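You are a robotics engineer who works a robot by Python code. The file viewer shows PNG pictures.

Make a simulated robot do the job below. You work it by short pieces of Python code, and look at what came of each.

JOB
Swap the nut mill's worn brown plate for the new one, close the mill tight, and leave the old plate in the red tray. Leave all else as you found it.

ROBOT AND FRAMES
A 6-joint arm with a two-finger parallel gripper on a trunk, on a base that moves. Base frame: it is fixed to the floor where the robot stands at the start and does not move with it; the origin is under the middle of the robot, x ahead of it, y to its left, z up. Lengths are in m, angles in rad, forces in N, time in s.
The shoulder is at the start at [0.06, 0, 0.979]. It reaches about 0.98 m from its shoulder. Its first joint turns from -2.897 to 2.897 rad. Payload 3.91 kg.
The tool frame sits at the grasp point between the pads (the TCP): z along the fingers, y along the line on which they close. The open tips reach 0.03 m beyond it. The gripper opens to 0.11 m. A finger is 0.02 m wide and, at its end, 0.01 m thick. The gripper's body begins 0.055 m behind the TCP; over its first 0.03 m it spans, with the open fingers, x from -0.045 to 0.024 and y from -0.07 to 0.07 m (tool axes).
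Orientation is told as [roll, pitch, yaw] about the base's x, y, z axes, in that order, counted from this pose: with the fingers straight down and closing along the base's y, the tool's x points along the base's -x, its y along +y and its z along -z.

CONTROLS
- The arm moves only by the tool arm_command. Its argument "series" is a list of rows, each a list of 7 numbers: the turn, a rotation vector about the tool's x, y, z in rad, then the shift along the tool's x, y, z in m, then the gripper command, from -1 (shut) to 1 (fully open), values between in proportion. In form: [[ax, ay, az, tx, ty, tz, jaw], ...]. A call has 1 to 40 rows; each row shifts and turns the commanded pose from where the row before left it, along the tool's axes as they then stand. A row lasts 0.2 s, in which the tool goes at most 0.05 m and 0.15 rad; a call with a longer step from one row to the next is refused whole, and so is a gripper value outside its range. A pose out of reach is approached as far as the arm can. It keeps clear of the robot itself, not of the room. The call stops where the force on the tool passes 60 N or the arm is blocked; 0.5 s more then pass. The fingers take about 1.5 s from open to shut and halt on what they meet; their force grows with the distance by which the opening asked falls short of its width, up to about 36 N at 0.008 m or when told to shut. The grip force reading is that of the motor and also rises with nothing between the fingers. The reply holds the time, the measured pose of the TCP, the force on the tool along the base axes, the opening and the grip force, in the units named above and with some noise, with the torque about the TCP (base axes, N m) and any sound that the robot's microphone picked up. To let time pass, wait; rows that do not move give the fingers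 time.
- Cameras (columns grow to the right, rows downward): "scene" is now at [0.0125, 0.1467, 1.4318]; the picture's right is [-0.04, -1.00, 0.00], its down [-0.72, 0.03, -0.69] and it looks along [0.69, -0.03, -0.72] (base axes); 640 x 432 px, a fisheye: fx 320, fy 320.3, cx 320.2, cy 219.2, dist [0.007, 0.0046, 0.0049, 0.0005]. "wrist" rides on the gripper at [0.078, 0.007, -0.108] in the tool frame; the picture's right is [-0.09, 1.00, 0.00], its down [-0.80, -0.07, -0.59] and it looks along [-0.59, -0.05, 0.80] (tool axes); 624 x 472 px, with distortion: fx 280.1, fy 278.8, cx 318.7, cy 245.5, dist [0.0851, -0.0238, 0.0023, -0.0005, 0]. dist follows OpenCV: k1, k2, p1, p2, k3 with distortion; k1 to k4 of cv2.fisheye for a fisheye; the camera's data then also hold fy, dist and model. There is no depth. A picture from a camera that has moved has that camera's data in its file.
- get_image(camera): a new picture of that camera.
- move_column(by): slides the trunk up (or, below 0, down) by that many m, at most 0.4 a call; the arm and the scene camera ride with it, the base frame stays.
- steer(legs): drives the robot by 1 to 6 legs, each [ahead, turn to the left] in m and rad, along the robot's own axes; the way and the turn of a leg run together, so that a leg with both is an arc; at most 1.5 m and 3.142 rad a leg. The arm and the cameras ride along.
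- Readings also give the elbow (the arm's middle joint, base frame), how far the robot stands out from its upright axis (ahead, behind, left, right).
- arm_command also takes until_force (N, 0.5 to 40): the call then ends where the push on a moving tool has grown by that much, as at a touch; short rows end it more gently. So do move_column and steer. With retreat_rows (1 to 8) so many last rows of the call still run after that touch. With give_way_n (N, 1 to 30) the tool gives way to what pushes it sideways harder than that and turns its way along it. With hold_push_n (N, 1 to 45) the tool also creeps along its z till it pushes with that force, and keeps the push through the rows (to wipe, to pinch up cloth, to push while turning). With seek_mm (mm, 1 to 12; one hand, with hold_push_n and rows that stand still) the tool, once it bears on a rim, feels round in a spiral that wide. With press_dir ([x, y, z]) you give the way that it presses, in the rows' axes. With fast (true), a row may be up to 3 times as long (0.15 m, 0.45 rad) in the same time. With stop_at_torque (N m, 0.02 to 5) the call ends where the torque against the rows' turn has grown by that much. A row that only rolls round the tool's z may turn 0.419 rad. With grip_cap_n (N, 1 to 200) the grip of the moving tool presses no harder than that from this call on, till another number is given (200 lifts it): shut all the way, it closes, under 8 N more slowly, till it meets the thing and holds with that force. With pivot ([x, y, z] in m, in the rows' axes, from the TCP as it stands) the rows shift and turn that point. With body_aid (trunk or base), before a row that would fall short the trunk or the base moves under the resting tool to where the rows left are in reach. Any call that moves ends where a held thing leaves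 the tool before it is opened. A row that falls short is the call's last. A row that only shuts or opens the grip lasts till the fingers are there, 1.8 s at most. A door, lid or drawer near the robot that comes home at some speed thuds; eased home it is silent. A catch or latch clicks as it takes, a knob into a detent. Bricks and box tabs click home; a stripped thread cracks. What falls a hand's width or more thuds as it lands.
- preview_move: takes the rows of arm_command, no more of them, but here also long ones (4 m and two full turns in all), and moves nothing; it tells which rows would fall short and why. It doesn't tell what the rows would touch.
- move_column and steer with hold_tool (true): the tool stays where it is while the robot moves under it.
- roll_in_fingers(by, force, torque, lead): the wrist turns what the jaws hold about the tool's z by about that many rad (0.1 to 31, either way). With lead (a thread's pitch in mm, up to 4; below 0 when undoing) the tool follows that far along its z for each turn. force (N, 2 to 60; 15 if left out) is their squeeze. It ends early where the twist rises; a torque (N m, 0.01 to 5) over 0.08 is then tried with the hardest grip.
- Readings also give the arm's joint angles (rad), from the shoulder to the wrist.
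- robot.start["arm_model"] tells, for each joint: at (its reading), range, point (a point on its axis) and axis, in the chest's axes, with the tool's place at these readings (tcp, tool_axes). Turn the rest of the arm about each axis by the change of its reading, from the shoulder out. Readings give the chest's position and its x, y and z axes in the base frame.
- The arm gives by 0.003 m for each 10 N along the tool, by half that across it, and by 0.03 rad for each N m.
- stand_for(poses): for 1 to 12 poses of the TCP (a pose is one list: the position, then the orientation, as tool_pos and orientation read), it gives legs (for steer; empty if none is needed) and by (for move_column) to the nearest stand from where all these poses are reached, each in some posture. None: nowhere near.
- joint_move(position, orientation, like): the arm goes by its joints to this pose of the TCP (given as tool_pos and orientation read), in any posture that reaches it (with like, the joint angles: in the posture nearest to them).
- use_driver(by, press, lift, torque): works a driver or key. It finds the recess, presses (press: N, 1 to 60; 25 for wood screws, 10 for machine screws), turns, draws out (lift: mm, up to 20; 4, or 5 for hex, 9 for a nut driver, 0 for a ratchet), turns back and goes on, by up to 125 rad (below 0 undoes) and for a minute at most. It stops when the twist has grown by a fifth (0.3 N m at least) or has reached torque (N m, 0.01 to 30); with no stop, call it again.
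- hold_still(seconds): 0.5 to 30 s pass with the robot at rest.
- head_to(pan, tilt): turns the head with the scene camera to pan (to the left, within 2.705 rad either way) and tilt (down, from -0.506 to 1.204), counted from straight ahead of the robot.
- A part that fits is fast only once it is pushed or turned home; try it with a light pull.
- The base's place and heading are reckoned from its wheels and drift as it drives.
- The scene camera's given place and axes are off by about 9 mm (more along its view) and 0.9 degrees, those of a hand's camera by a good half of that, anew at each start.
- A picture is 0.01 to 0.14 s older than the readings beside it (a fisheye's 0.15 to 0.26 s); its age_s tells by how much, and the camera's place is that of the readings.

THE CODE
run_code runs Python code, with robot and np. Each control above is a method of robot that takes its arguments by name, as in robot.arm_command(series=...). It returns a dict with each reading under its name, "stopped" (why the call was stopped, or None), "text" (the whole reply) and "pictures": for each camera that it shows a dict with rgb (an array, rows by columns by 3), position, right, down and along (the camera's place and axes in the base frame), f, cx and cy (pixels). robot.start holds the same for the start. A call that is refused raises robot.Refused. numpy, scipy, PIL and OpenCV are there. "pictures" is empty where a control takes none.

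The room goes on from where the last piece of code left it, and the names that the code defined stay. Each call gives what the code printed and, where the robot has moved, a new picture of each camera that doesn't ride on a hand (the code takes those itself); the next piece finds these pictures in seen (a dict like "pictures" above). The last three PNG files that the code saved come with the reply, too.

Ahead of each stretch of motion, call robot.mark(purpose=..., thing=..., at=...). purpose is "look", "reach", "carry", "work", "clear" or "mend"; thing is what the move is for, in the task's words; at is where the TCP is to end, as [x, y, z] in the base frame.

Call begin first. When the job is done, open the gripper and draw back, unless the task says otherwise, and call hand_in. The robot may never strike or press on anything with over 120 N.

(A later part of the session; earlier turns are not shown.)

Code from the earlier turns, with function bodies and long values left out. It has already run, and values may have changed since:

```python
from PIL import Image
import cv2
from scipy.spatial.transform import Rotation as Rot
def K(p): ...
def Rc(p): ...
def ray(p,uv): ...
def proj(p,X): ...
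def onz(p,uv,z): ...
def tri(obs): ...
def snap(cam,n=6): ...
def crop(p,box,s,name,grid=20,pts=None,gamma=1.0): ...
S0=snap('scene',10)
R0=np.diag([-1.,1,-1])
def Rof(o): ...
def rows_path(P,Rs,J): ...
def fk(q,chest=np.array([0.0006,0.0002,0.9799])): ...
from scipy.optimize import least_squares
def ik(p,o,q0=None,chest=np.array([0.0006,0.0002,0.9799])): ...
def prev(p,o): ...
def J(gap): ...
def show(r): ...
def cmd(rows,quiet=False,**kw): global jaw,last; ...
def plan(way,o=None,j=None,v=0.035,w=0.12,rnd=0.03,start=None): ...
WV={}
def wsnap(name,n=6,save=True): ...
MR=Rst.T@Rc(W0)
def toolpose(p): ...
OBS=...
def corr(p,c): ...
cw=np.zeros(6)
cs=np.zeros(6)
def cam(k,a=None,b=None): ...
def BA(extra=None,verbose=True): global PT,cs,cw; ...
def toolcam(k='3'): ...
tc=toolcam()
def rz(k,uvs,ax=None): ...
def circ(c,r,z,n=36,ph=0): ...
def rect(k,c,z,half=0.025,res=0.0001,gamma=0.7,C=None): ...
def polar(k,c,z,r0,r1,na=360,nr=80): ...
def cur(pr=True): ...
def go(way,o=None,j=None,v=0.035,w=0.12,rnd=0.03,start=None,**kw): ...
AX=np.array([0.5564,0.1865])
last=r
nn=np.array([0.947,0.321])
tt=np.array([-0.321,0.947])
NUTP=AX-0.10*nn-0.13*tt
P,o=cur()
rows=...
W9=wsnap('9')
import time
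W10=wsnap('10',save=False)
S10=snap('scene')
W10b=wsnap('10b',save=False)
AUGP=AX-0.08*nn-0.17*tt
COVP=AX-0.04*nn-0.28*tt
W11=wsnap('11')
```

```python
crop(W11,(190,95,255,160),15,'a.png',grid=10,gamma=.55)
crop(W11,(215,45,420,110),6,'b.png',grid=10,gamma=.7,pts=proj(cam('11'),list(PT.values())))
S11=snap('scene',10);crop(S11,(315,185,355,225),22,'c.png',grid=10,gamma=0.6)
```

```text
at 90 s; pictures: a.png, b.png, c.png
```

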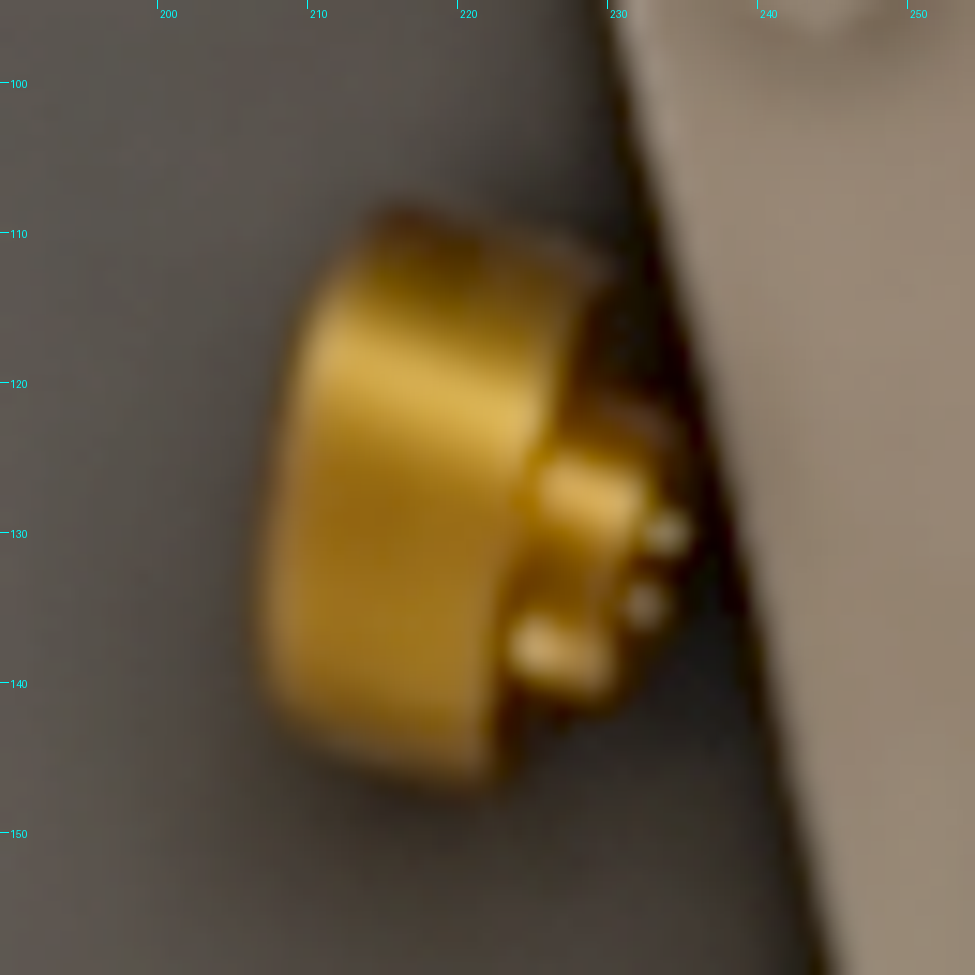

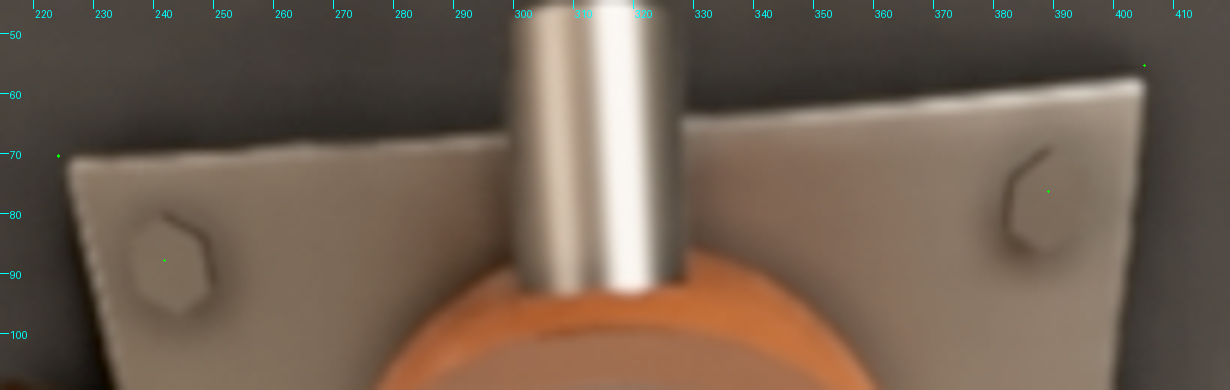

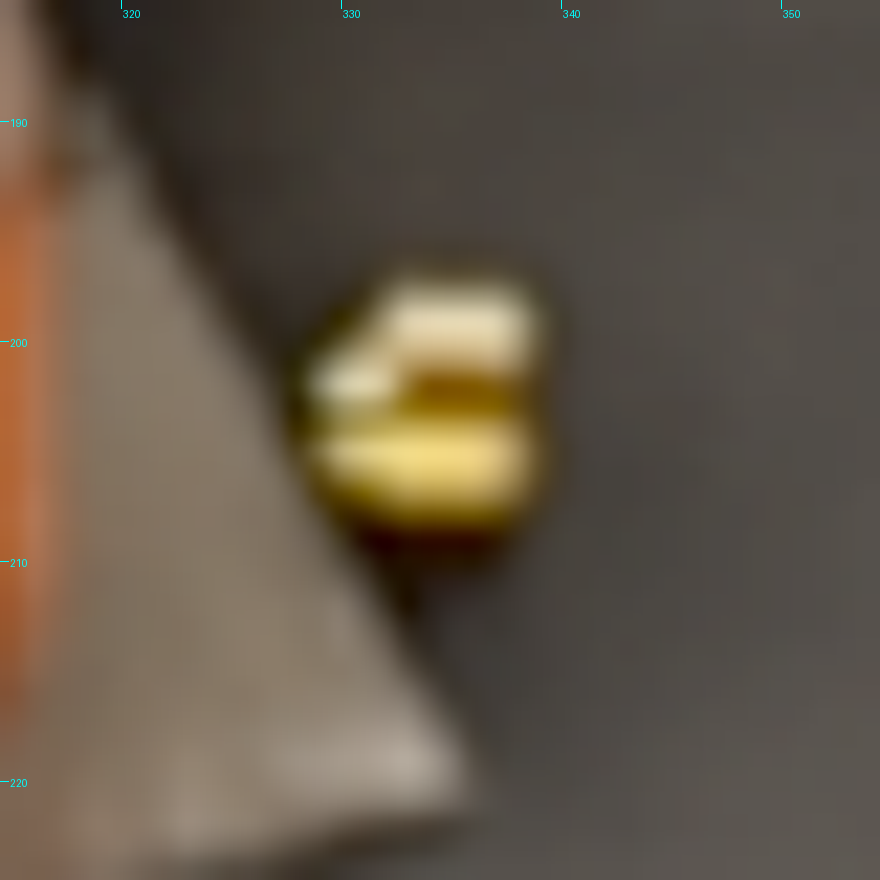

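```python
go([[*AX,1.055],[*AX,1.015]],[0,0,0.33],v=0.015)
W12=wsnap('12')
crop(W12,(220,110,420,320),5,'a.png',grid=10,pts=proj(cam('12'),np.r_[circ(AX,.027,1.027),[PT['stud']]]),gamma=.7)
print(fk(last['joint angles'],np.array(last['chest position']))[0])
```

```text
{'stopped': None, 't': 91.5, 'tool_pos': [0.5569, 0.1844, 1.0135], 'orientation': [0.002, -0.001, 0.33], 'contact_force': [0.0, 0.0, -0.1], 'moment': [0.03, 0.01, 0.01], 'finger_gap': 0.0718, 'grip_force': 0.0}
['joint angles: [-0.356, 0.365, 0.0, 1.637, 0.002, 1.138, 0.026]', "joints allow a turn about the tool's z of: [2.967, -2.967]"]
true [0.5564 0.1849 1.0138] [ 0.0015 -0.002   0.3301]
[0.5576 0.1853 1.0149]
at 91 s; pictures: scene, w.png, a.png
```

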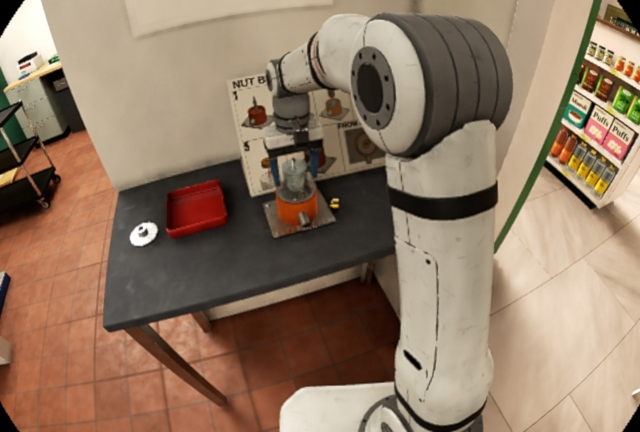

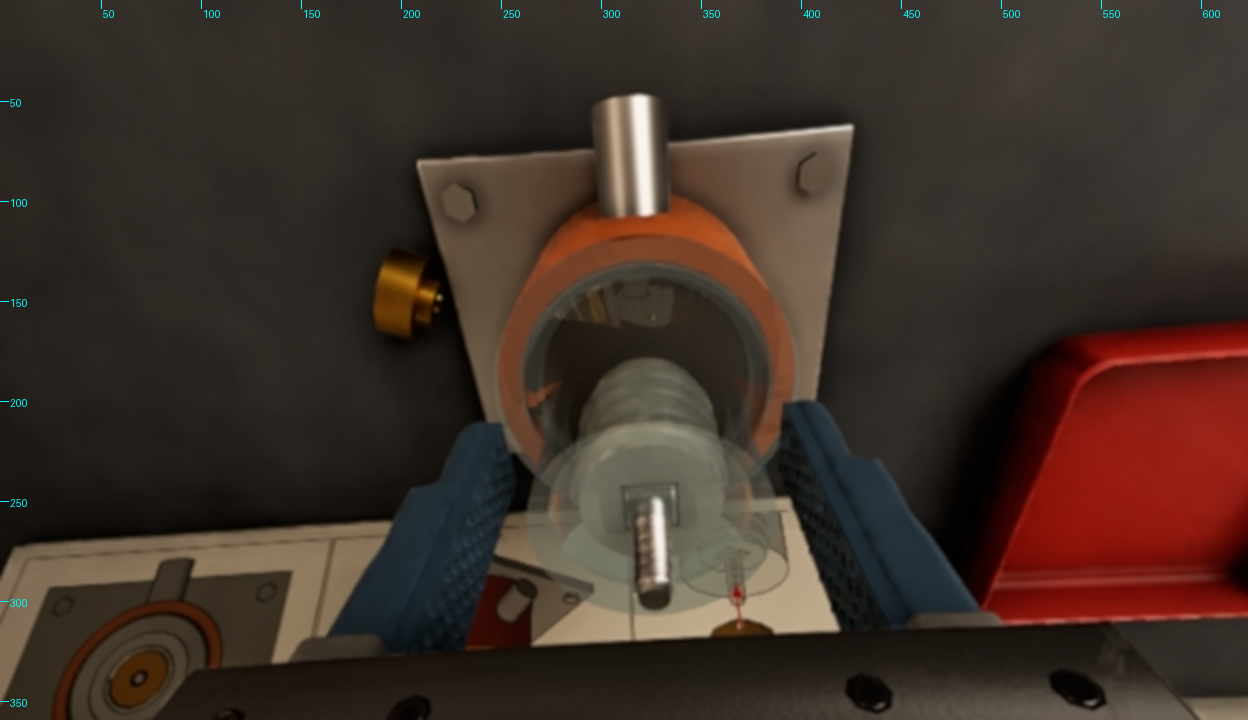

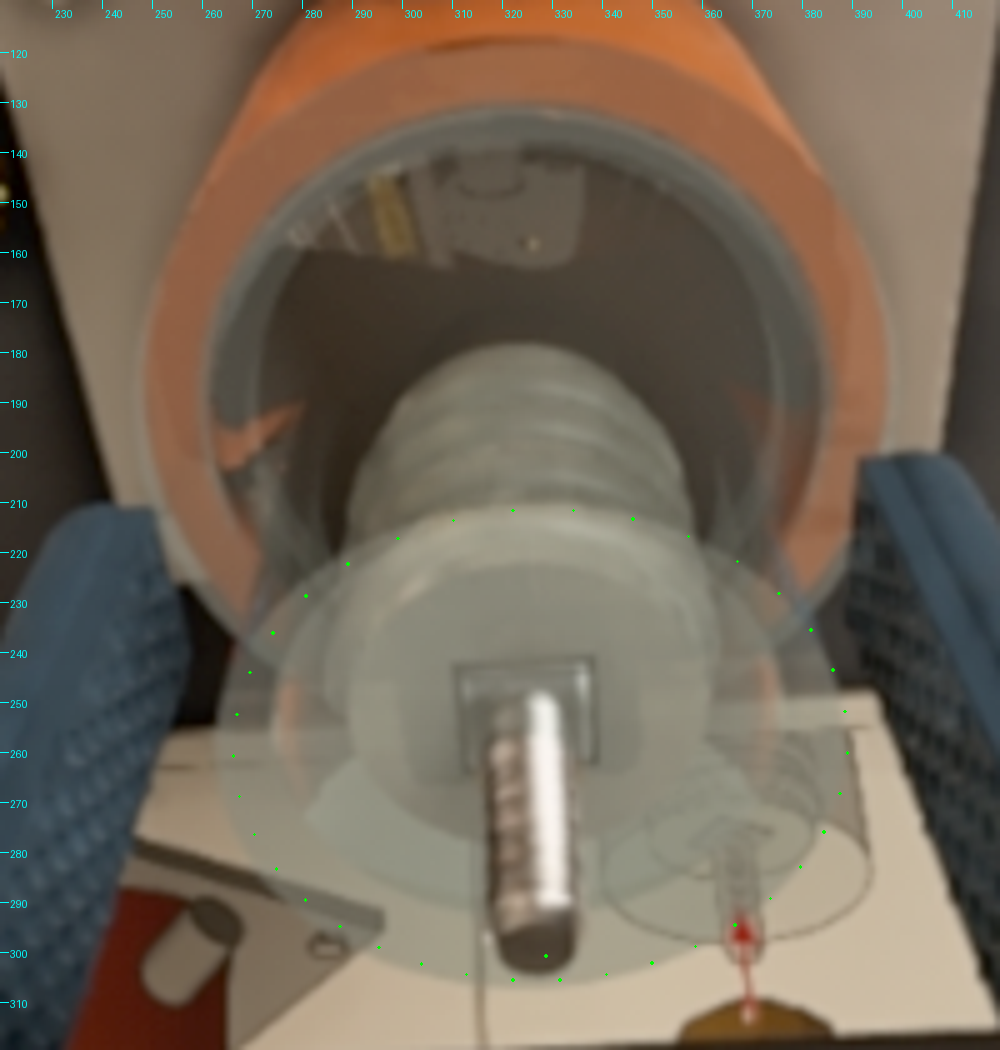

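```python
def grip(j,**kw): return cmd([[0,0,0,0,0,0,float(j)]],**kw)
grip(J(0.048)); Pc,oc=cur()
W13=wsnap('13',save=False)
robot.mark(purpose="carry",thing="the mill's clear cover",at=[*COVP,0.95])
if last['grip_force']>15:
    go([Pc[0],Pc[1],1.128],oc,v=0.014)
W14=wsnap('14'); S14=snap('scene')
crop(S14,(250,80,350,245),7,'b.png',grid=10,gamma=.8)
crop(W14,(220,80,420,320),5,'a.png',grid=10,gamma=.7)
```

```text
{'stopped': None, 't': 92.7, 'tool_pos': [0.5573, 0.1869, 1.0146], 'orientation': [0.003, -0.001, 0.332], 'contact_force': [-0.2, 2.0, -0.6], 'moment': [0.04, -0.01, -0.01], 'finger_gap': 0.0537, 'grip_force': 21.5}
['mean force: [-0.32, 1.99, 0.3]', 'joint angles: [-0.356, 0.365, 0.0, 1.637, 0.003, 1.138, 0.024]', "joints allow a turn about the tool's z of: [2.967, -2.967]"]
true [0.5569 0.1875 1.0145] [ 0.0035 -0.0006  0.3305]
{'stopped': None, 't': 95.3, 'tool_pos': [0.5555, 0.186, 1.128], 'orientation': [0.0, -0.003, 0.329], 'contact_force': [-0.2, 0.7, 0.0], 'moment': [-0.01, -0.03, -0.01], 'finger_gap': 0.0537, 'grip_force': 21.4}
['joint angles: [-0.358, 0.311, 0.0, 1.403, 0.002, 1.426, 0.028]', "joints allow a turn about the tool's z of: [2.967, -2.967]"]
true [0.5553 0.1878 1.1291] [0.0031 0.0005 0.331 ]
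at 95 s; pictures: scene, w.png, b.png, a.png
```

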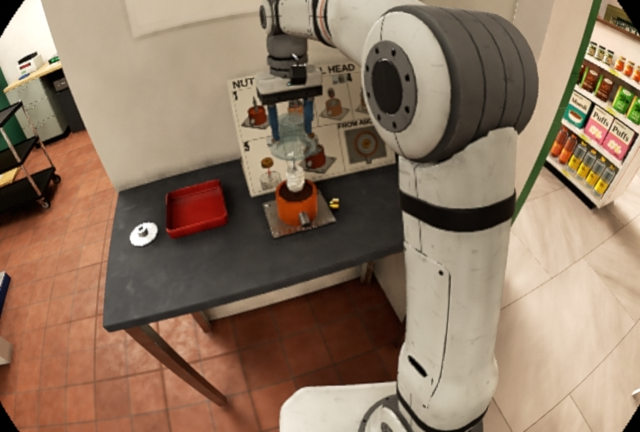

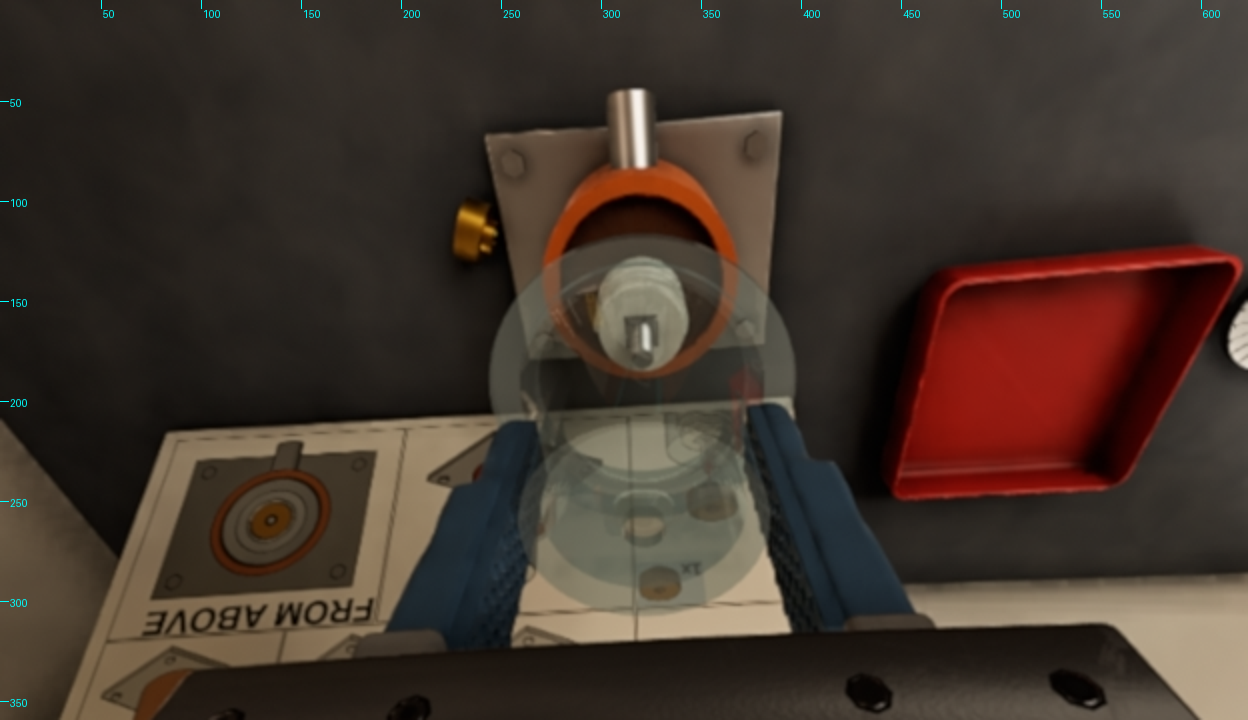

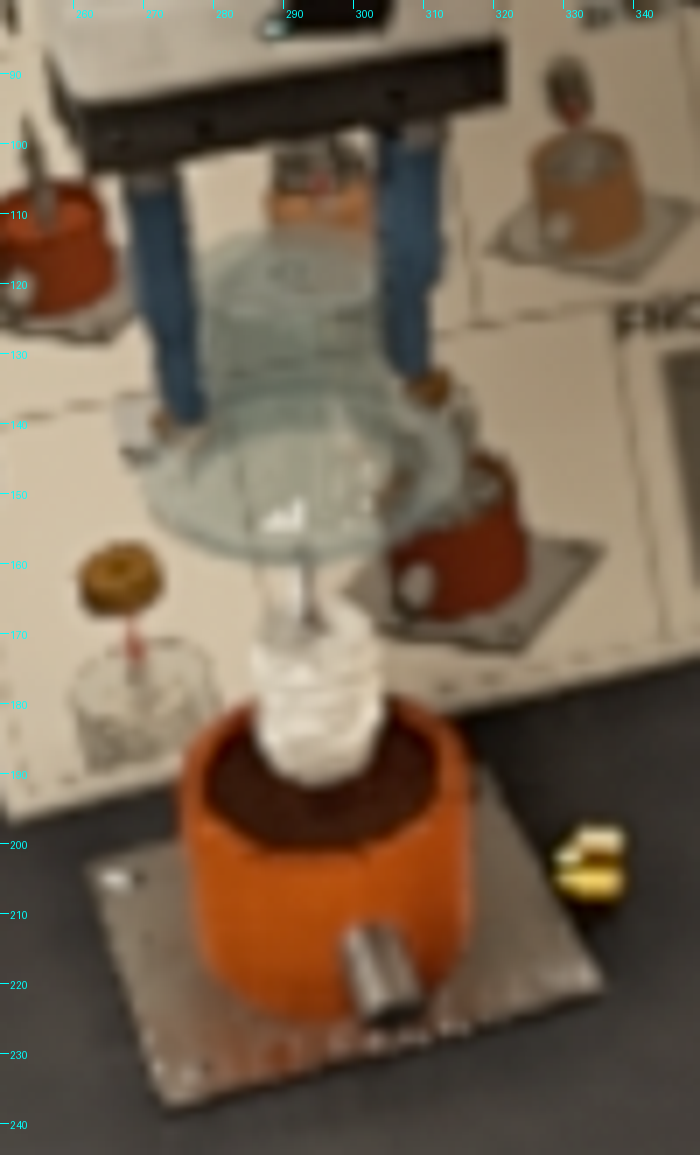

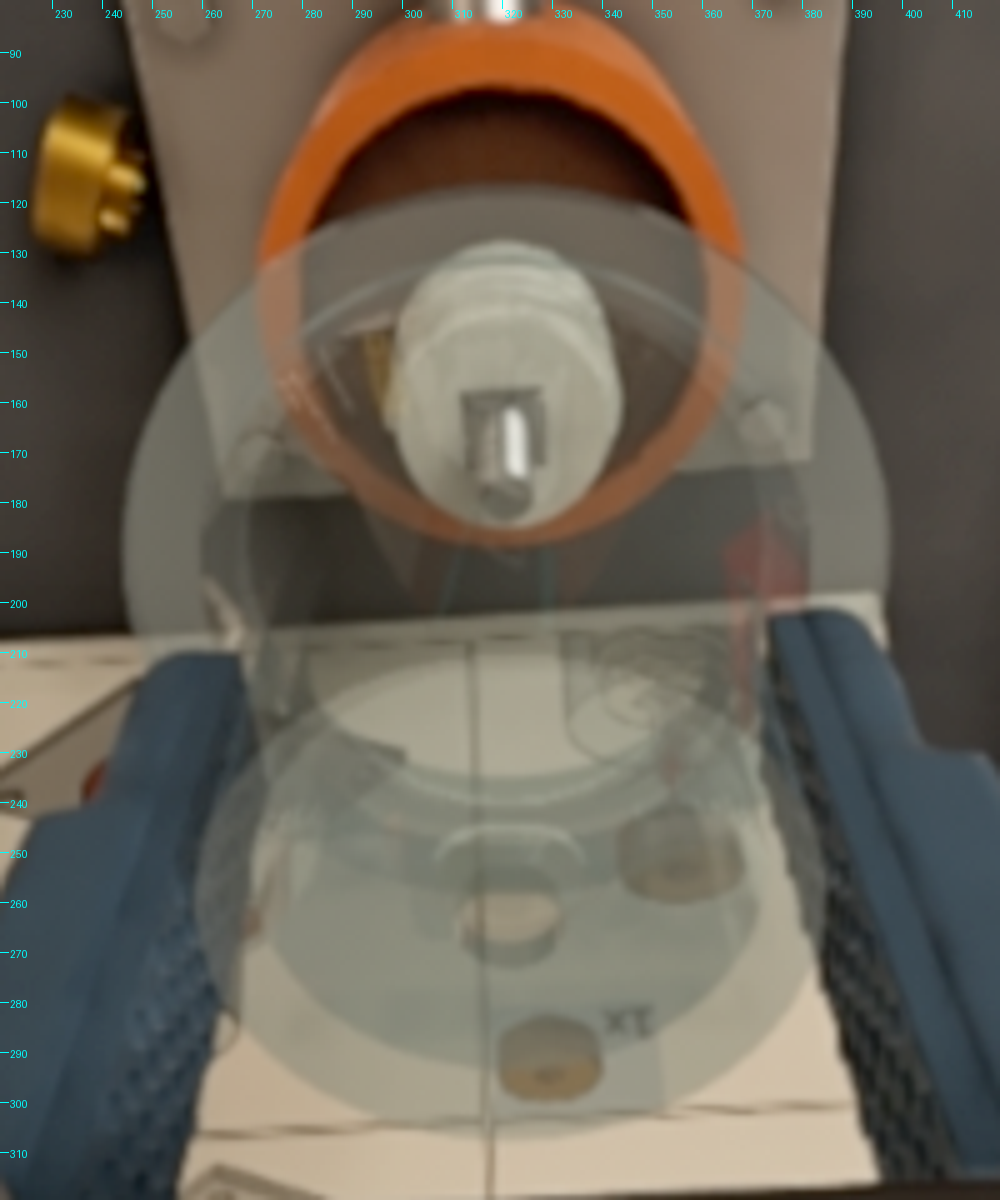

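```python
go([[*COVP,1.128],[*COVP,0.962]],[0,0,0.33],rnd=0.10,v=0.038)
go([*COVP,0.932],[0,0,0.33],v=0.004,until_force=2.5)
Pcov,ocov=cur(False); W15=wsnap('15')
```

```text
{'stopped': None, 't': 98.7, 'tool_pos': [0.6108, -0.0936, 0.9615], 'orientation': [0.0, -0.003, 0.329], 'contact_force': [-0.4, 0.5, -0.7], 'moment': [-0.02, -0.01, -0.01], 'finger_gap': 0.0537, 'grip_force': 21.3}
['joint angles: [0.169, 0.478, 0.0, 1.607, 0.003, 1.054, -0.503]', "joints allow a turn about the tool's z of: [3.491, -2.443]"]
true [ 0.6098 -0.0918  0.963 ] [ 0.0037 -0.0015  0.3307]
{'stopped': "stopped in row 8: the force on the tool changed by as much as was asked; the commanded pose now lies on the row's line, as far along as the tool got", 't': 100.7, 'tool_pos': [0.6095, -0.0925, 0.9444], 'orientation': [0.002, -0.003, 0.329], 'contact_force': [1.1, 0.9, 0.1], 'moment': [0.03, -0.04, 0.0], 'finger_gap': 0.0537, 'grip_force': 21.5}
['joint angles: [0.169, 0.494, 0.0, 1.632, 0.003, 1.016, -0.501]', "joints allow a turn about the tool's z of: [3.491, -2.443]", "stopped in row 8: the force on the tool changed by as much as was asked; the commanded pose now lies on the row's line, as far along as the tool got"]
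true [ 0.6095 -0.0914  0.9463] [ 0.0037 -0.0017  0.3311]
at 101 s; pictures: scene, w.png
```

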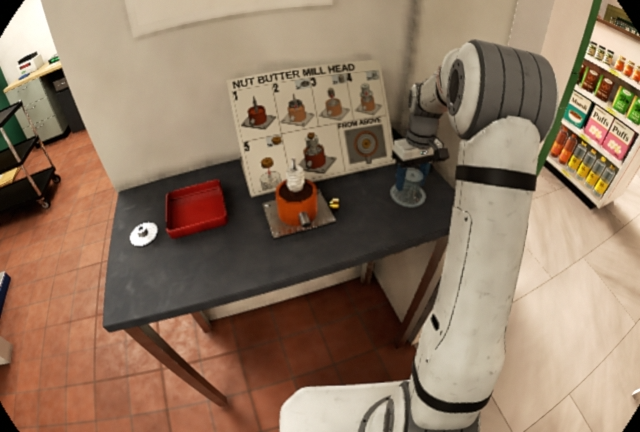

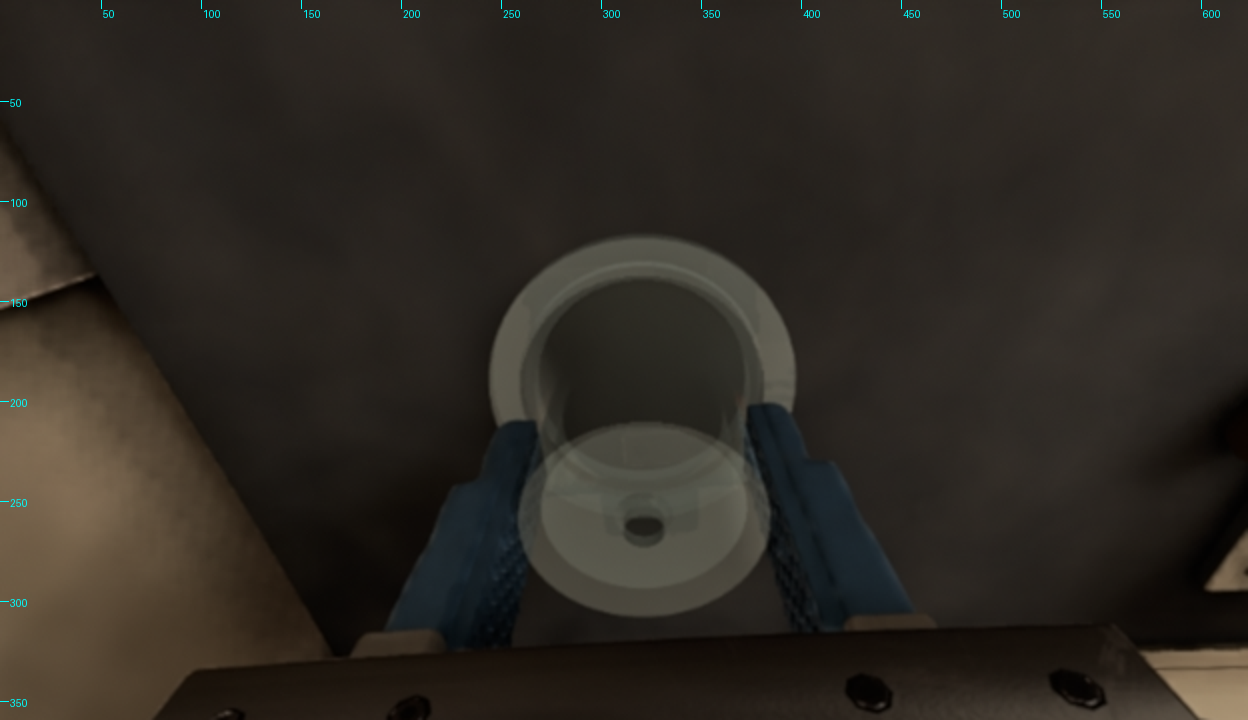

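```python
robot.mark(purpose="clear",thing="the mill's clear cover",at=[Pcov[0],Pcov[1],1.01])
grip(J(0.068),quiet=True); W16=wsnap('16',save=False)
robot.mark(purpose="reach",thing="the mill's feed screw",at=[*AX,1.005])
go([[Pcov[0],Pcov[1],1.085],[*AX,1.10],[*AX,1.06]],[0,0,0.33],rnd=0.07,v=0.038)
W17=wsnap('17'); S17=snap('scene')
crop(S17,(265,140,335,215),12,'b.png',grid=10,gamma=1)
crop(W17,(240,90,400,260),6,'a.png',grid=10,gamma=.8,pts=proj(cam('17'),[PT['stud']]))
```

```text
{'stopped': None, 't': 105.0, 'tool_pos': [0.5564, 0.1864, 1.0597], 'orientation': [0.002, -0.002, 0.329], 'contact_force': [0.0, 0.4, -0.2], 'moment': [-0.01, 0.0, -0.02], 'finger_gap': 0.0676, 'grip_force': 0.0}
['joint angles: [-0.358, 0.33, 0.0, 1.56, 0.002, 1.25, 0.028]', "joints allow a turn about the tool's z of: [2.967, -2.967]"]
true [0.554  0.1865 1.0596] [ 0.002  -0.0003  0.3292]
at 105 s; pictures: scene, w.png, b.png, a.png
```

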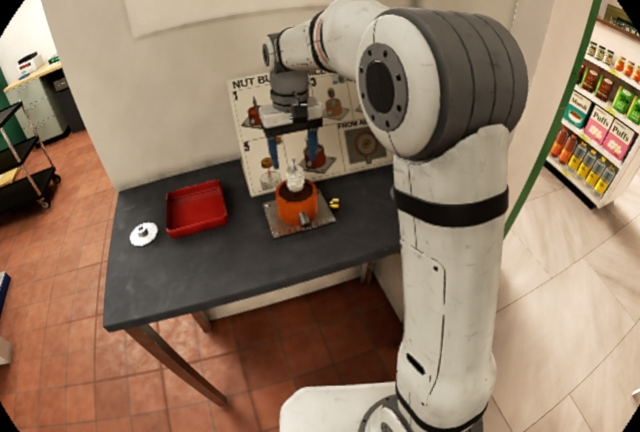

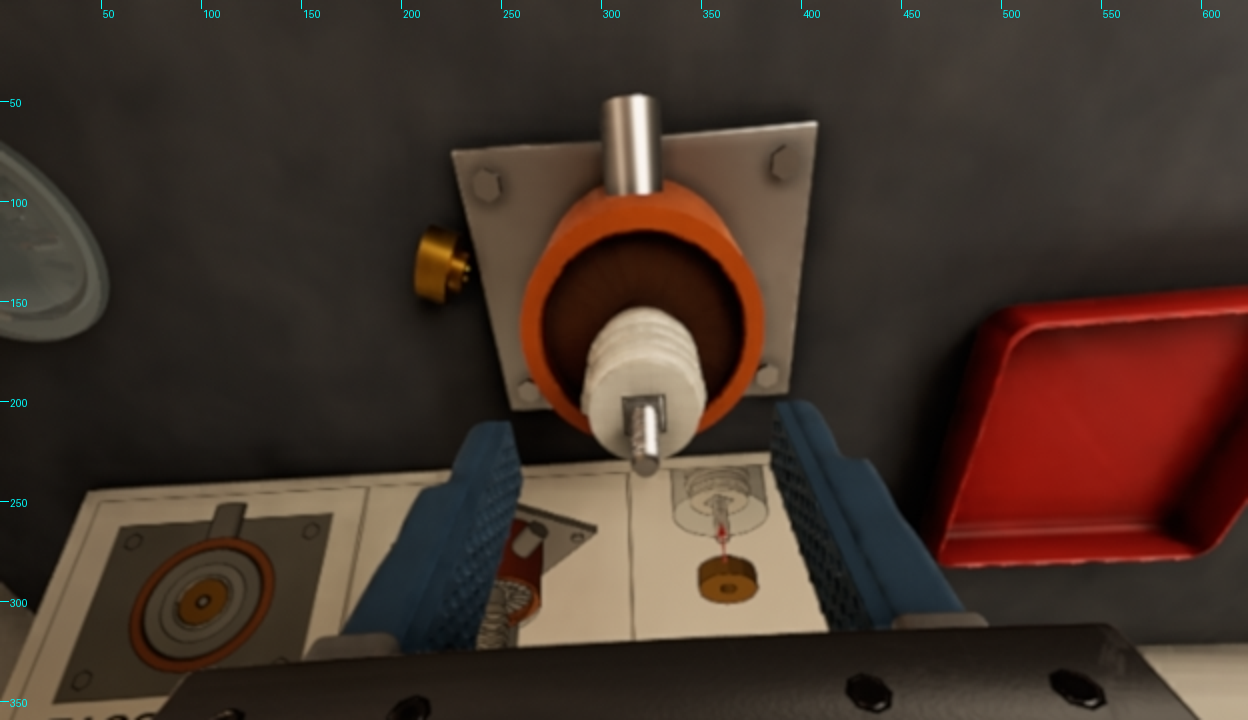

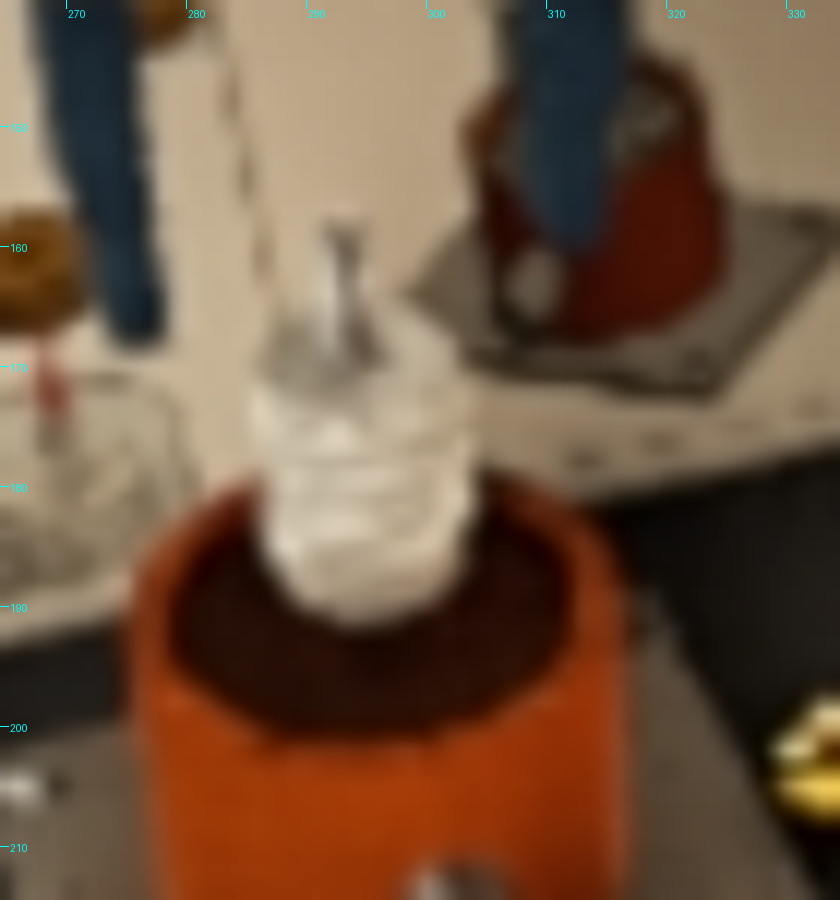

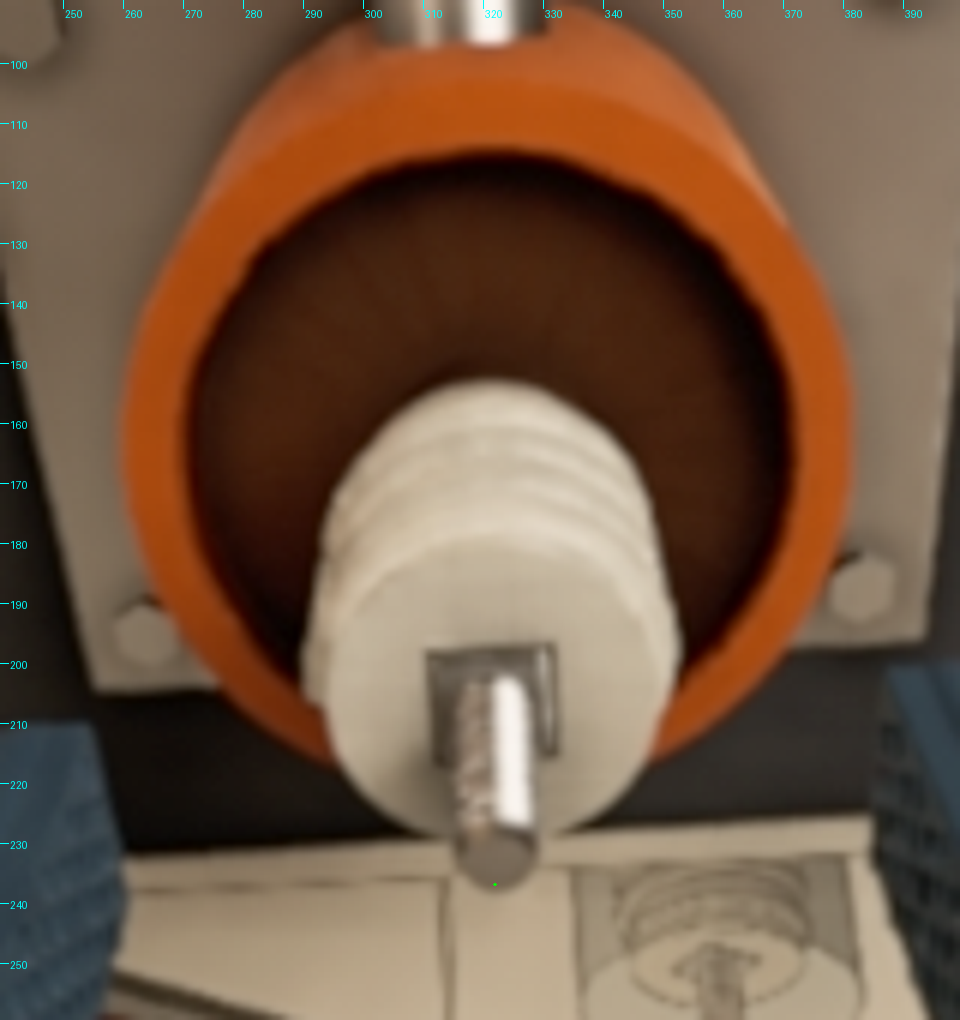

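```python
cp_=np.array([PT[n] for n in ('cp','cn','cBL','c1x','cst','ctop')]); c0=cp_.mean(0); cn_=np.linalg.svd(cp_-c0)[2][2]; print(cn_,(cp_-c0)@cn_)
LM={}
def gray(p): return cv2.GaussianBlur(np.sqrt(p['rgb'].astype(np.float32).mean(2)),(0,0),0.6)
def onplane(C,uv,X,n):
    d=ray(C,uv); t=((X-C['position'])@n)/(d@n); return C['position']+d*np.asarray(t)[...,None]
CV={}
_cam=cam
def cam(k,a=None,b=None,e=None):
    if k=='S': return corr(S0,cs if b is None else b)
    q=corr(WV[k],cw if a is None else a); e=CV.get(k) if e is None else e
    if e is not None:
        P=toolpose(WV[k])[0]; dR=Rot.from_rotvec(e[3:]).as_matrix()
        q['position']=P+e[:3]+dR@(q['position']-P)
        for n in ('right','down','along'): q[n]=dR@q[n]
    return q
def handmask(p):
    g=p['gap']; m=np.zeros(p['rgb'].shape[:2],np.uint8)
    for s in (-1,1):
        B=np.array([[x,s*(g/2+y)-.001,z] for x in (-.009,.013) for y,z in ((-.001,.02),(.012,.02),(.018,-.005),(.022,-.06),(-.001,-.06))])
        cv2.fillConvexPoly(m,cv2.convexHull(proj(tc,B).astype(np.int32)),1)
    m[305:]=1; return m
def track(k,n,h=8,s=7,mask=None):
    L=LM[n]; C=cam(k); Cr=cam(L['ref']); X=onplane(Cr,L['uv'],PT.get(n,L['X']),L['n'])
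    if (X-C['position'])@C['along']<0.05: return None
    u=proj(C,X); c=np.round(u).astype(int); w=h+s
    if not(w<=c[0]<624-w and w<=c[1]<472-w): return None
    if mask is not None and mask[c[1]-h:c[1]+h+1,c[0]-h:c[0]+h+1].any(): return None
    g=np.arange(-h,h+1); U,V=np.meshgrid(g+u[0],g+u[1])
    uv=proj(Cr,onplane(C,np.c_[U.ravel(),V.ravel()],X,L['n'])).reshape(2*h+1,2*h+1,2).astype(np.float32)
    for kk in (k,L['ref']):
        if 'g' not in WV[kk]: WV[kk]['g']=gray(WV[kk])
    T=cv2.remap(WV[L['ref']]['g'],uv[...,0],uv[...,1],cv2.INTER_CUBIC)
    M=cv2.matchTemplate(WV[k]['g'][c[1]-w:c[1]+w+1,c[0]-w:c[0]+w+1],T,cv2.TM_CCOEFF_NORMED)
    j,i=np.unravel_index(M.argmax(),M.shape)
    if M.max()<0.93 or min(i,j)==0 or max(i,j)==2*s: return None
    m=M[j-1:j+2,i-1:i+2].astype(float); gx=(m[1,2]-m[1,0])/2; gy=(m[2,1]-m[0,1])/2
    H=np.array([[m[1,2]+m[1,0]-2*m[1,1],(m[2,2]+m[0,0]-m[0,2]-m[2,0])/4],[0,m[2,1]+m[0,1]-2*m[1,1]]]);H[1,0]=H[0,1]
    if np.linalg.eigvalsh(H).max()>-0.01: return None
    d=-np.linalg.solve(H,[gx,gy])
    if np.abs(d).max()>1: return None
    return c+np.array([i-s,j-s])+d
up=np.array([0,0,1.])
def addlm(n,ref,uv,kind):
    uv=np.array(uv,float); X=onplane(cam(ref),uv,c0,cn_) if kind=='c' else onz(cam(ref),uv,kind)
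    LM[n]=dict(ref=ref,uv=uv,X=X,n=cn_ if kind=='c' else up)
for n,uv in dict(A=(226,75),B=(408.5,60.3),C=(394,196),D=(255.3,204.7)).items(): addlm('p'+n,'17',uv,0.894)
for i,uv in enumerate([(83.5,216),(144,222),(104,236),(179,232),(168.5,285.5),(86,290.5),(135,260),(188,225.5),(214,241),(98,228.5),(202.5,211)]): addlm(f'k{i}','14',uv,'c')
for i,uv in enumerate([(467,42),(515,152),(478,139.5),(553.5,229),(435,209.5),(554,255),(418,177),(557,191),(476,306),(421,236)]): addlm(f'l{i}','4',uv,'c')
for i,uv in enumerate([(620,128),(447,248)]): addlm(f't{i}','14',uv,0.92)
KS=['1','2','3','4','5','6','7','8','10','11','12','13','14','17']
O2={n:{} for n in LM}
for k in KS:
    m=handmask(WV[k])
    for n in LM:
        u=track(k,n,mask=m)
        if u is not None: O2[n][k]=u
    print(k,[n for n in LM if k in O2[n]])
for n in O2:
    if '12' in O2[n] and '13' in O2[n]: print(n,O2[n]['13']-O2[n]['12'])
```

```text
[-0.8291 -0.2934  0.4759] [ 0.0009 -0.0017  0.0004 -0.0006  0.0019 -0.0009]
1 ['pA', 'pB', 'k3', 'k7', 'k8', 'l9']
2 ['pA', 'pB', 'k0', 'k1', 'k2', 'k9', 'l1', 'l2', 'l4', 'l9']
3 ['pB', 'pC', 'l1', 'l2', 'l3', 'l4', 'l5', 'l6', 'l7', 'l9']
4 ['pB', 'pC', 'l0', 'l1', 'l2', 'l3', 'l4', 'l5', 'l6', 'l7']
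5 ['pB', 'pC', 'l0', 'l1', 'l2', 'l3', 'l4', 'l5', 'l6', 'l7']
6 ['pA', 'pD', 'l0', 'l1', 'l2', 'l3', 'l4', 'l6', 'l7']
7 ['pA', 'pD', 'l0', 'l1', 'l2', 'l4', 'l6', 'l7']
8 ['pA', 'pC', 'l0', 'l1', 'l2']
10 ['pA', 'pD', 'l2', 'l4', 'l6', 'l9']
11 ['pA', 'pB', 'pD', 'k0', 'k1', 'k2', 'k3', 'k6', 'k7', 'k9', 'l1', 'l2', 'l4', 'l9']
12 ['pA', 'pB', 'k1', 'k9', 'l4', 'l9']
13 ['pA', 'pB', 'k1', 'k7', 'k9', 'l4']
14 ['pA', 'pB', 'k0', 'k1', 'k2', 'k3', 'k4', 'k5', 'k6', 'k7', 'k9', 'l3']
17 ['pA', 'pB', 'k0', 'k1', 'k2', 'k3', 'k7', 'k9', 'l1', 'l2', 'l4', 'l9']
pA [-0.2576 -0.0665]
pB [-0.2658  0.8021]
k1 [-1.6398 -0.9266]
k9 [-1.8506 -1.1913]
l4 [-1.2475  0.139 ]
at 105 s; pictures: none, as the robot has not moved
```

```python
Q={'0':[0.4,-0.127,0,1.941,0,1.33,-0.4],'1':[-0.14,0.037,0,1.667,0,1.436,-0.058],'2':[-0.339,0.234,0,1.517,0,1.396,0.014],'3':[-0.354,0.325,0,1.459,-0.003,1.353,1.475],'4':[-0.361,0.328,0,1.545,0,1.274,1.346],'5':[-0.363,0.335,0,1.571,-0.003,1.232,1.34],'6':[-0.36,0.335,0,1.56,0.003,1.246,-1.81],'7':[-0.36,0.337,0,1.543,0.003,1.271,-1.822],'8':[-0.358,0.339,0,1.525,0.005,1.292,-2.525],'10':[-0.091,0.145,0,1.859,0,1.141,-2.03],'11':[-0.363,0.332,0,1.538,-0.003,1.271,0.031],'12':[-0.356,0.365,0,1.637,0.002,1.138,0.026],'13':[-0.356,0.365,0,1.637,0.003,1.138,0.024],'14':[-0.358,0.311,0,1.403,0.002,1.426,0.028],'17':[-0.358,0.33,0,1.56,0.002,1.25,0.028]}
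for k in Q: WV[k]['q']=np.array(Q[k])
def pose(k,e=None):
    P,R=toolpose(WV[k]); e=CV.get(k,np.zeros(6)) if e is None else e
    return P+e[:3],Rot.from_rotvec(e[3:]).as_matrix()@R
def rv(A,B): return Rot.from_matrix(A@B.T).as_rotvec()
def prior(k):
    p=WV[k]; P,R=toolpose(p); q=np.round(p['q']/np.radians(.1))*np.radians(.1); Pf,Rf=fk(q,p.get('chest',np.array([0.0007,0.0002,0.9799])))
    return np.r_[0.5*(Pf-P)+0.25*(p['tp']+[.0003,0,.001]-P),0.5*rv(Rf,R)+0.25*rv(Rof(p['to']),R)]
O3={n:{k:np.array(v,float) for k,v in O2[n].items()} for n in O2 if len(O2[n])>1}
O3['stud']={'2':(338.1,218.7),'3':(313.9,192.6),'4':(323.3,226.8),'5':(321.8,241.6),'6':(322,235.8),'7':(320.4,230.5),'11':(318.3,223.6),'12':(327,298.7),'17':(322.4,232.5),'S':(292.7,158)}
for n,m in (('pA','A'),('pB','B'),('pC','C'),('l1','cn'),('l3','c1x'),('k0','cBR'),('k6','ctop')):
    if n in O3: O3[n]['S']=OBS[m]['S']
def BA2():
    global cw,cs
    names=list(O3); ks=sorted(set(k for n in names for k in O3[n])-{'S'})
    X0=np.array([tri([(cam(k),uv) for k,uv in O3[n].items()])[0] for n in names]); E0=np.array([prior(k) for k in ks])
    idx={k:[i for i,n in enumerate(names) if k in O3[n]] for k in ks+['S']}; uvs={k:np.array([O3[names[i]][k] for i in idx[k]]) for k in idx}
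    def f(x):
        E=x[12:12+6*len(ks)].reshape(-1,6); X=x[12+6*len(ks):].reshape(-1,3)
        r=[x[:3]/.003,x[3:6]/.006,x[6:9]/.006,x[9:12]/.01,((E-E0)/[.0006,.0006,.0006,.0012,.0012,.0012]).ravel(),[((MR@x[:3])[2]-zfix)/.0001]]
        for k,e in zip(ks,E): r.append(((proj(cam(k,x[:6],None,e),X[idx[k]])-uvs[k])/.35).ravel())
        r.append(((proj(cam('S',None,x[6:12]),X[idx['S']])-uvs['S'])/.4).ravel())
        return np.concatenate(r)
    s=least_squares(f,np.r_[cw,cs,E0.ravel(),X0.ravel()],x_scale=0.003,loss='soft_l1',f_scale=2,max_nfev=15)
    cw,cs=s.x[:6],s.x[6:12]; CV.update(zip(ks,s.x[12:12+6*len(ks)].reshape(-1,6))); PT.update(zip(names,s.x[12+6*len(ks):].reshape(-1,3)))
    print(cw,cs,s.cost,len(s.fun)-len(s.x))
    for k in ks:
        P,R=pose(k); Pf,Rf=fk(WV[k]['q']); print(k,P,'cam',np.round(CV[k]*1e3,1),'fk',np.round((P-Pf)*1e3,1),'rd',np.round((P-WV[k]['tp'])*1e3,1),np.round(np.sqrt(((proj(cam(k),[PT[names[i]] for i in idx[k]])-uvs[k])**2).mean()),2))
zfix=(MR@cw[:3])[2]
BA2()
print({n:PT[n] for n in ('pA','pB','pC','pD','stud')},np.mean([PT['p'+n] for n in 'ABCD'],0))
```

```text
[ 0.     -0.0004 -0.0009  0.0121  0.0038 -0.0026] [ 0.003   0.0034 -0.0019  0.0064 -0.0114  0.0063] 38.03328868466533 214
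1 [0.4802 0.0595 1.1607] cam [ 0.9 -0.4  0.4 -1.1 -1.4  0.7] fk [-0.8  0.  -0.9] rd [ 1.4 -0.2  1.4] 0.19
10 [0.5042 0.0399 1.0437] cam [ 0.5  1.7 -0.5 -0.3 -1.8  1.3] fk [-0.7 -0.8 -0.6] rd [-0.6 -0.1  0.2] 0.14
11 [0.5567 0.1885 1.0685] cam [ 0.4 -1.   0.3 -0.2 -0.4  0.6] fk [-0.4  0.4  0.6] rd [-1.1 -0.1  0.8] 0.08
12 [0.5572 0.1854 1.0148] cam [ 0.8  0.6  1.   1.9  0.4 -2.5] fk [-0.3  0.1 -0.1] rd [0.3 1.  1.3] 0.2
13 [0.5571 0.1861 1.015 ] cam [ 0.2 -1.3  0.4 -0.4 -0.4  1. ] fk [-0.4  0.6  0.1] rd [-0.2 -0.8  0.4] 0.08
14 [0.5565 0.1867 1.1289] cam [ 1.2 -1.1 -0.1 -0.7 -2.5 -0.5] fk [-0.6  0.3  0.1] rd [1.  0.7 0.9] 0.06
17 [0.5561 0.1861 1.0614] cam [ 2.  -0.4  1.8 -0.4 -0.6  1. ] fk [0.3 0.3 0.4] rd [-0.3 -0.3  1.7] 0.12
2 [0.5308 0.1666 1.1265] cam [ 0.9 -0.2  0.1 -0.1 -1.2 -7.4] fk [-0.5  0.4  0.3] rd [0.4 1.1 1.2] 0.2
3 [0.5617 0.185  1.1007] cam [-0.7 -0.3  0.  -2.  -0.6  0.2] fk [-0.   0.2  0.1] rd [ 0.4 -0.5  1.5] 0.09
4 [0.5555 0.1867 1.0673] cam [-1.5 -0.3  0.5 -0.1  0.2 -0.1] fk [ 1.   0.1 -0.2] rd [ 1.9 -0.5  0.6] 0.07
5 [0.5561 0.1875 1.0541] cam [-0.  -0.6  0.7 -0.5  0.7 -0.5] fk [ 0.1 -0.2 -0.2] rd [-1.2 -0.7  0.7] 0.06
6 [0.5567 0.1863 1.0582] cam [ 1.5  1.3  0.3 -0.4 -0.5  3. ] fk [ 0.2 -1.1 -0.1] rd [0.7 0.4 1.1] 0.09
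7 [0.5561 0.186  1.0632] cam [ 1.   1.7  0.8  1.1 -0.   1.4] fk [-0.2 -1.4 -0.3] rd [-0.1 -0.9  0.7] 0.07
8 [0.5577 0.186  1.0692] cam [ 0.6  3.1  0.5  1.7 -0.1 -0.8] fk [ 0.3 -1.1  0.3] rd [ 1.   0.4 -0.3] 0.09
{'pA': array([0.5228, 0.0977, 0.8944]), 'pB': array([0.4771, 0.2395, 0.8933]), 'pC': array([0.5905, 0.2764, 0.8944]), 'pD': array([0.6361, 0.1337, 0.8952]), 'stud': array([0.5565, 0.1866, 1.0497])} [0.5566 0.1868 0.8943]
at 105 s; pictures: none, as the robot has not moved
```

```python
AX=np.array([0.5565,0.1867])
GOOD=[n for n in O3 if n in LM and len(O3[n])>=4]
def locate(k,extra=None):
    e0=prior(k); CV[k]=e0; m=handmask(WV[k]); ob=[(PT[n],track(k,n,mask=m)) for n in GOOD]; ob=[o for o in ob if o[1] is not None]+(extra or [])
    if len(ob)>=3:
        X=np.array([o[0] for o in ob]);U=np.array([o[1] for o in ob])
        s=least_squares(lambda e:np.r_[(e-e0)/[.0007,.0007,.0007,.0013,.0013,.0013],((proj(cam(k,e=e),X)-U)/.25).ravel()],e0,x_scale=.001,loss='soft_l1'); CV[k]=s.x
    return len(ob)
def wsnap(name,n=6,save=True):
    p=snap('wrist',n); p['tp']=np.array(last['tool_pos']); p['to']=np.array(last['orientation']); p['gap']=last['finger_gap']; p['q']=np.array(last['joint angles']); p['chest']=np.array(last['chest position']); WV[name]=p
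    p['nl']=locate(name)
    if save: crop(p,(0,0,624,360),2,'w.png',grid=50)
    return p
def cur(pr=True):
    p=wsnap('_',2,False); P,R=pose('_'); o=Rot.from_matrix(R@R0).as_euler('xyz')
    if pr: print('est',P,o,'landmarks',p['nl'])
    return P,o
def toolcam(k='17'):
    c=cam(k); P,R=pose(k); q=dict(c); q['position']=R.T@(c['position']-P)
    for n in ('right','down','along'): q[n]=R.T@c[n]
    return q
tc=toolcam(); print(tc['position'])
for g,l,r_ in ((.07,(252,210.5),(388.5,200.5)),(.0502,(270.5,209.5),(368.5,202)),(.11,(213.5,214),(429,199)),(.11,(223.2,242),(425,230)),(.0502,(276.3,238),(367,233))):
    s=least_squares(lambda x:np.r_[proj(tc,x+[0,-g/2,0])-l,proj(tc,x+[0,g/2,0])-r_],[0.01,0,.03]); print(s.x,s.fun)
cur()
print('top',rz('17',[(321,178.7),(294,205),(349.5,202),(303,224.5),(341,224),(300,188),(341,185)]))
print('bottom',rz('17',[(321,152.5),(305,159),(338,159)]))
print('rim in',rz('17',[(321,114.3),(270,164),(372,163),(285,126),(356,126)]))
sq=onz(cam('17'),[(310.3,197.7),(332,196.4),(332.5,215.3),(311.6,216.6)],1.018); print(sq,sq.mean(0),np.linalg.norm(np.roll(sq,1,0)-sq,axis=1),np.arctan2(*(np.roll(sq,1,0)-sq)[:,[1,0]].T)%(np.pi/2))
Image.fromarray(np.hstack([rect('17',AX,1.018,gamma=1),rect('12',AX,1.018,gamma=1)])).save('a.png')
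crop(S17,(265,140,335,215),12,'b.png',grid=10,gamma=.7,pts=proj(cam('S'),np.r_[circ(AX,.017,1.018),circ(AX,.017,.972),circ(AX,.0385,.96)]))
```

```text
[ 0.0783  0.0048 -0.1089]
[ 0.0108 -0.0003  0.0199] [ 0.0096  0.1357 -0.0105 -0.1324]
[ 0.0111 -0.0005  0.0194] [-0.0048 -0.0668  0.0051  0.0656]
[ 0.0101 -0.0005  0.0198] [ 0.0408  0.5936 -0.0463 -0.5711]
[-0.0075 -0.0003  0.019 ] [ 0.0738  1.06   -0.0716 -1.0228]
[-0.0078 -0.0008  0.0201] [ 0.047   0.6746 -0.0466 -0.664 ]
est [0.5559 0.186  1.0613] [ 0.0014 -0.0016  0.3306] landmarks 12
top (array([0.0171, 1.0206]), array([ 0.0002, -0.0004, -0.0006,  0.0003,  0.0002,  0.0002,  0.0002]))
bottom (array([0.0172, 0.9742]), array([ 0.    , -0.0001,  0.0001]))
rim in (array([0.0391, 0.9598]), array([-0.0008, -0.0001, -0.0002,  0.0009,  0.0002]))
[[0.554  0.1789 1.018 ]
 [0.55   0.1912 1.018 ]
 [0.5623 0.195  1.018 ]
 [0.5664 0.1826 1.018 ]] [0.5582 0.1869 1.018 ] [0.013  0.0129 0.0129 0.013 ] [0.291  0.3111 0.2992 0.3166]
at 105 s; pictures: a.png, b.png
```

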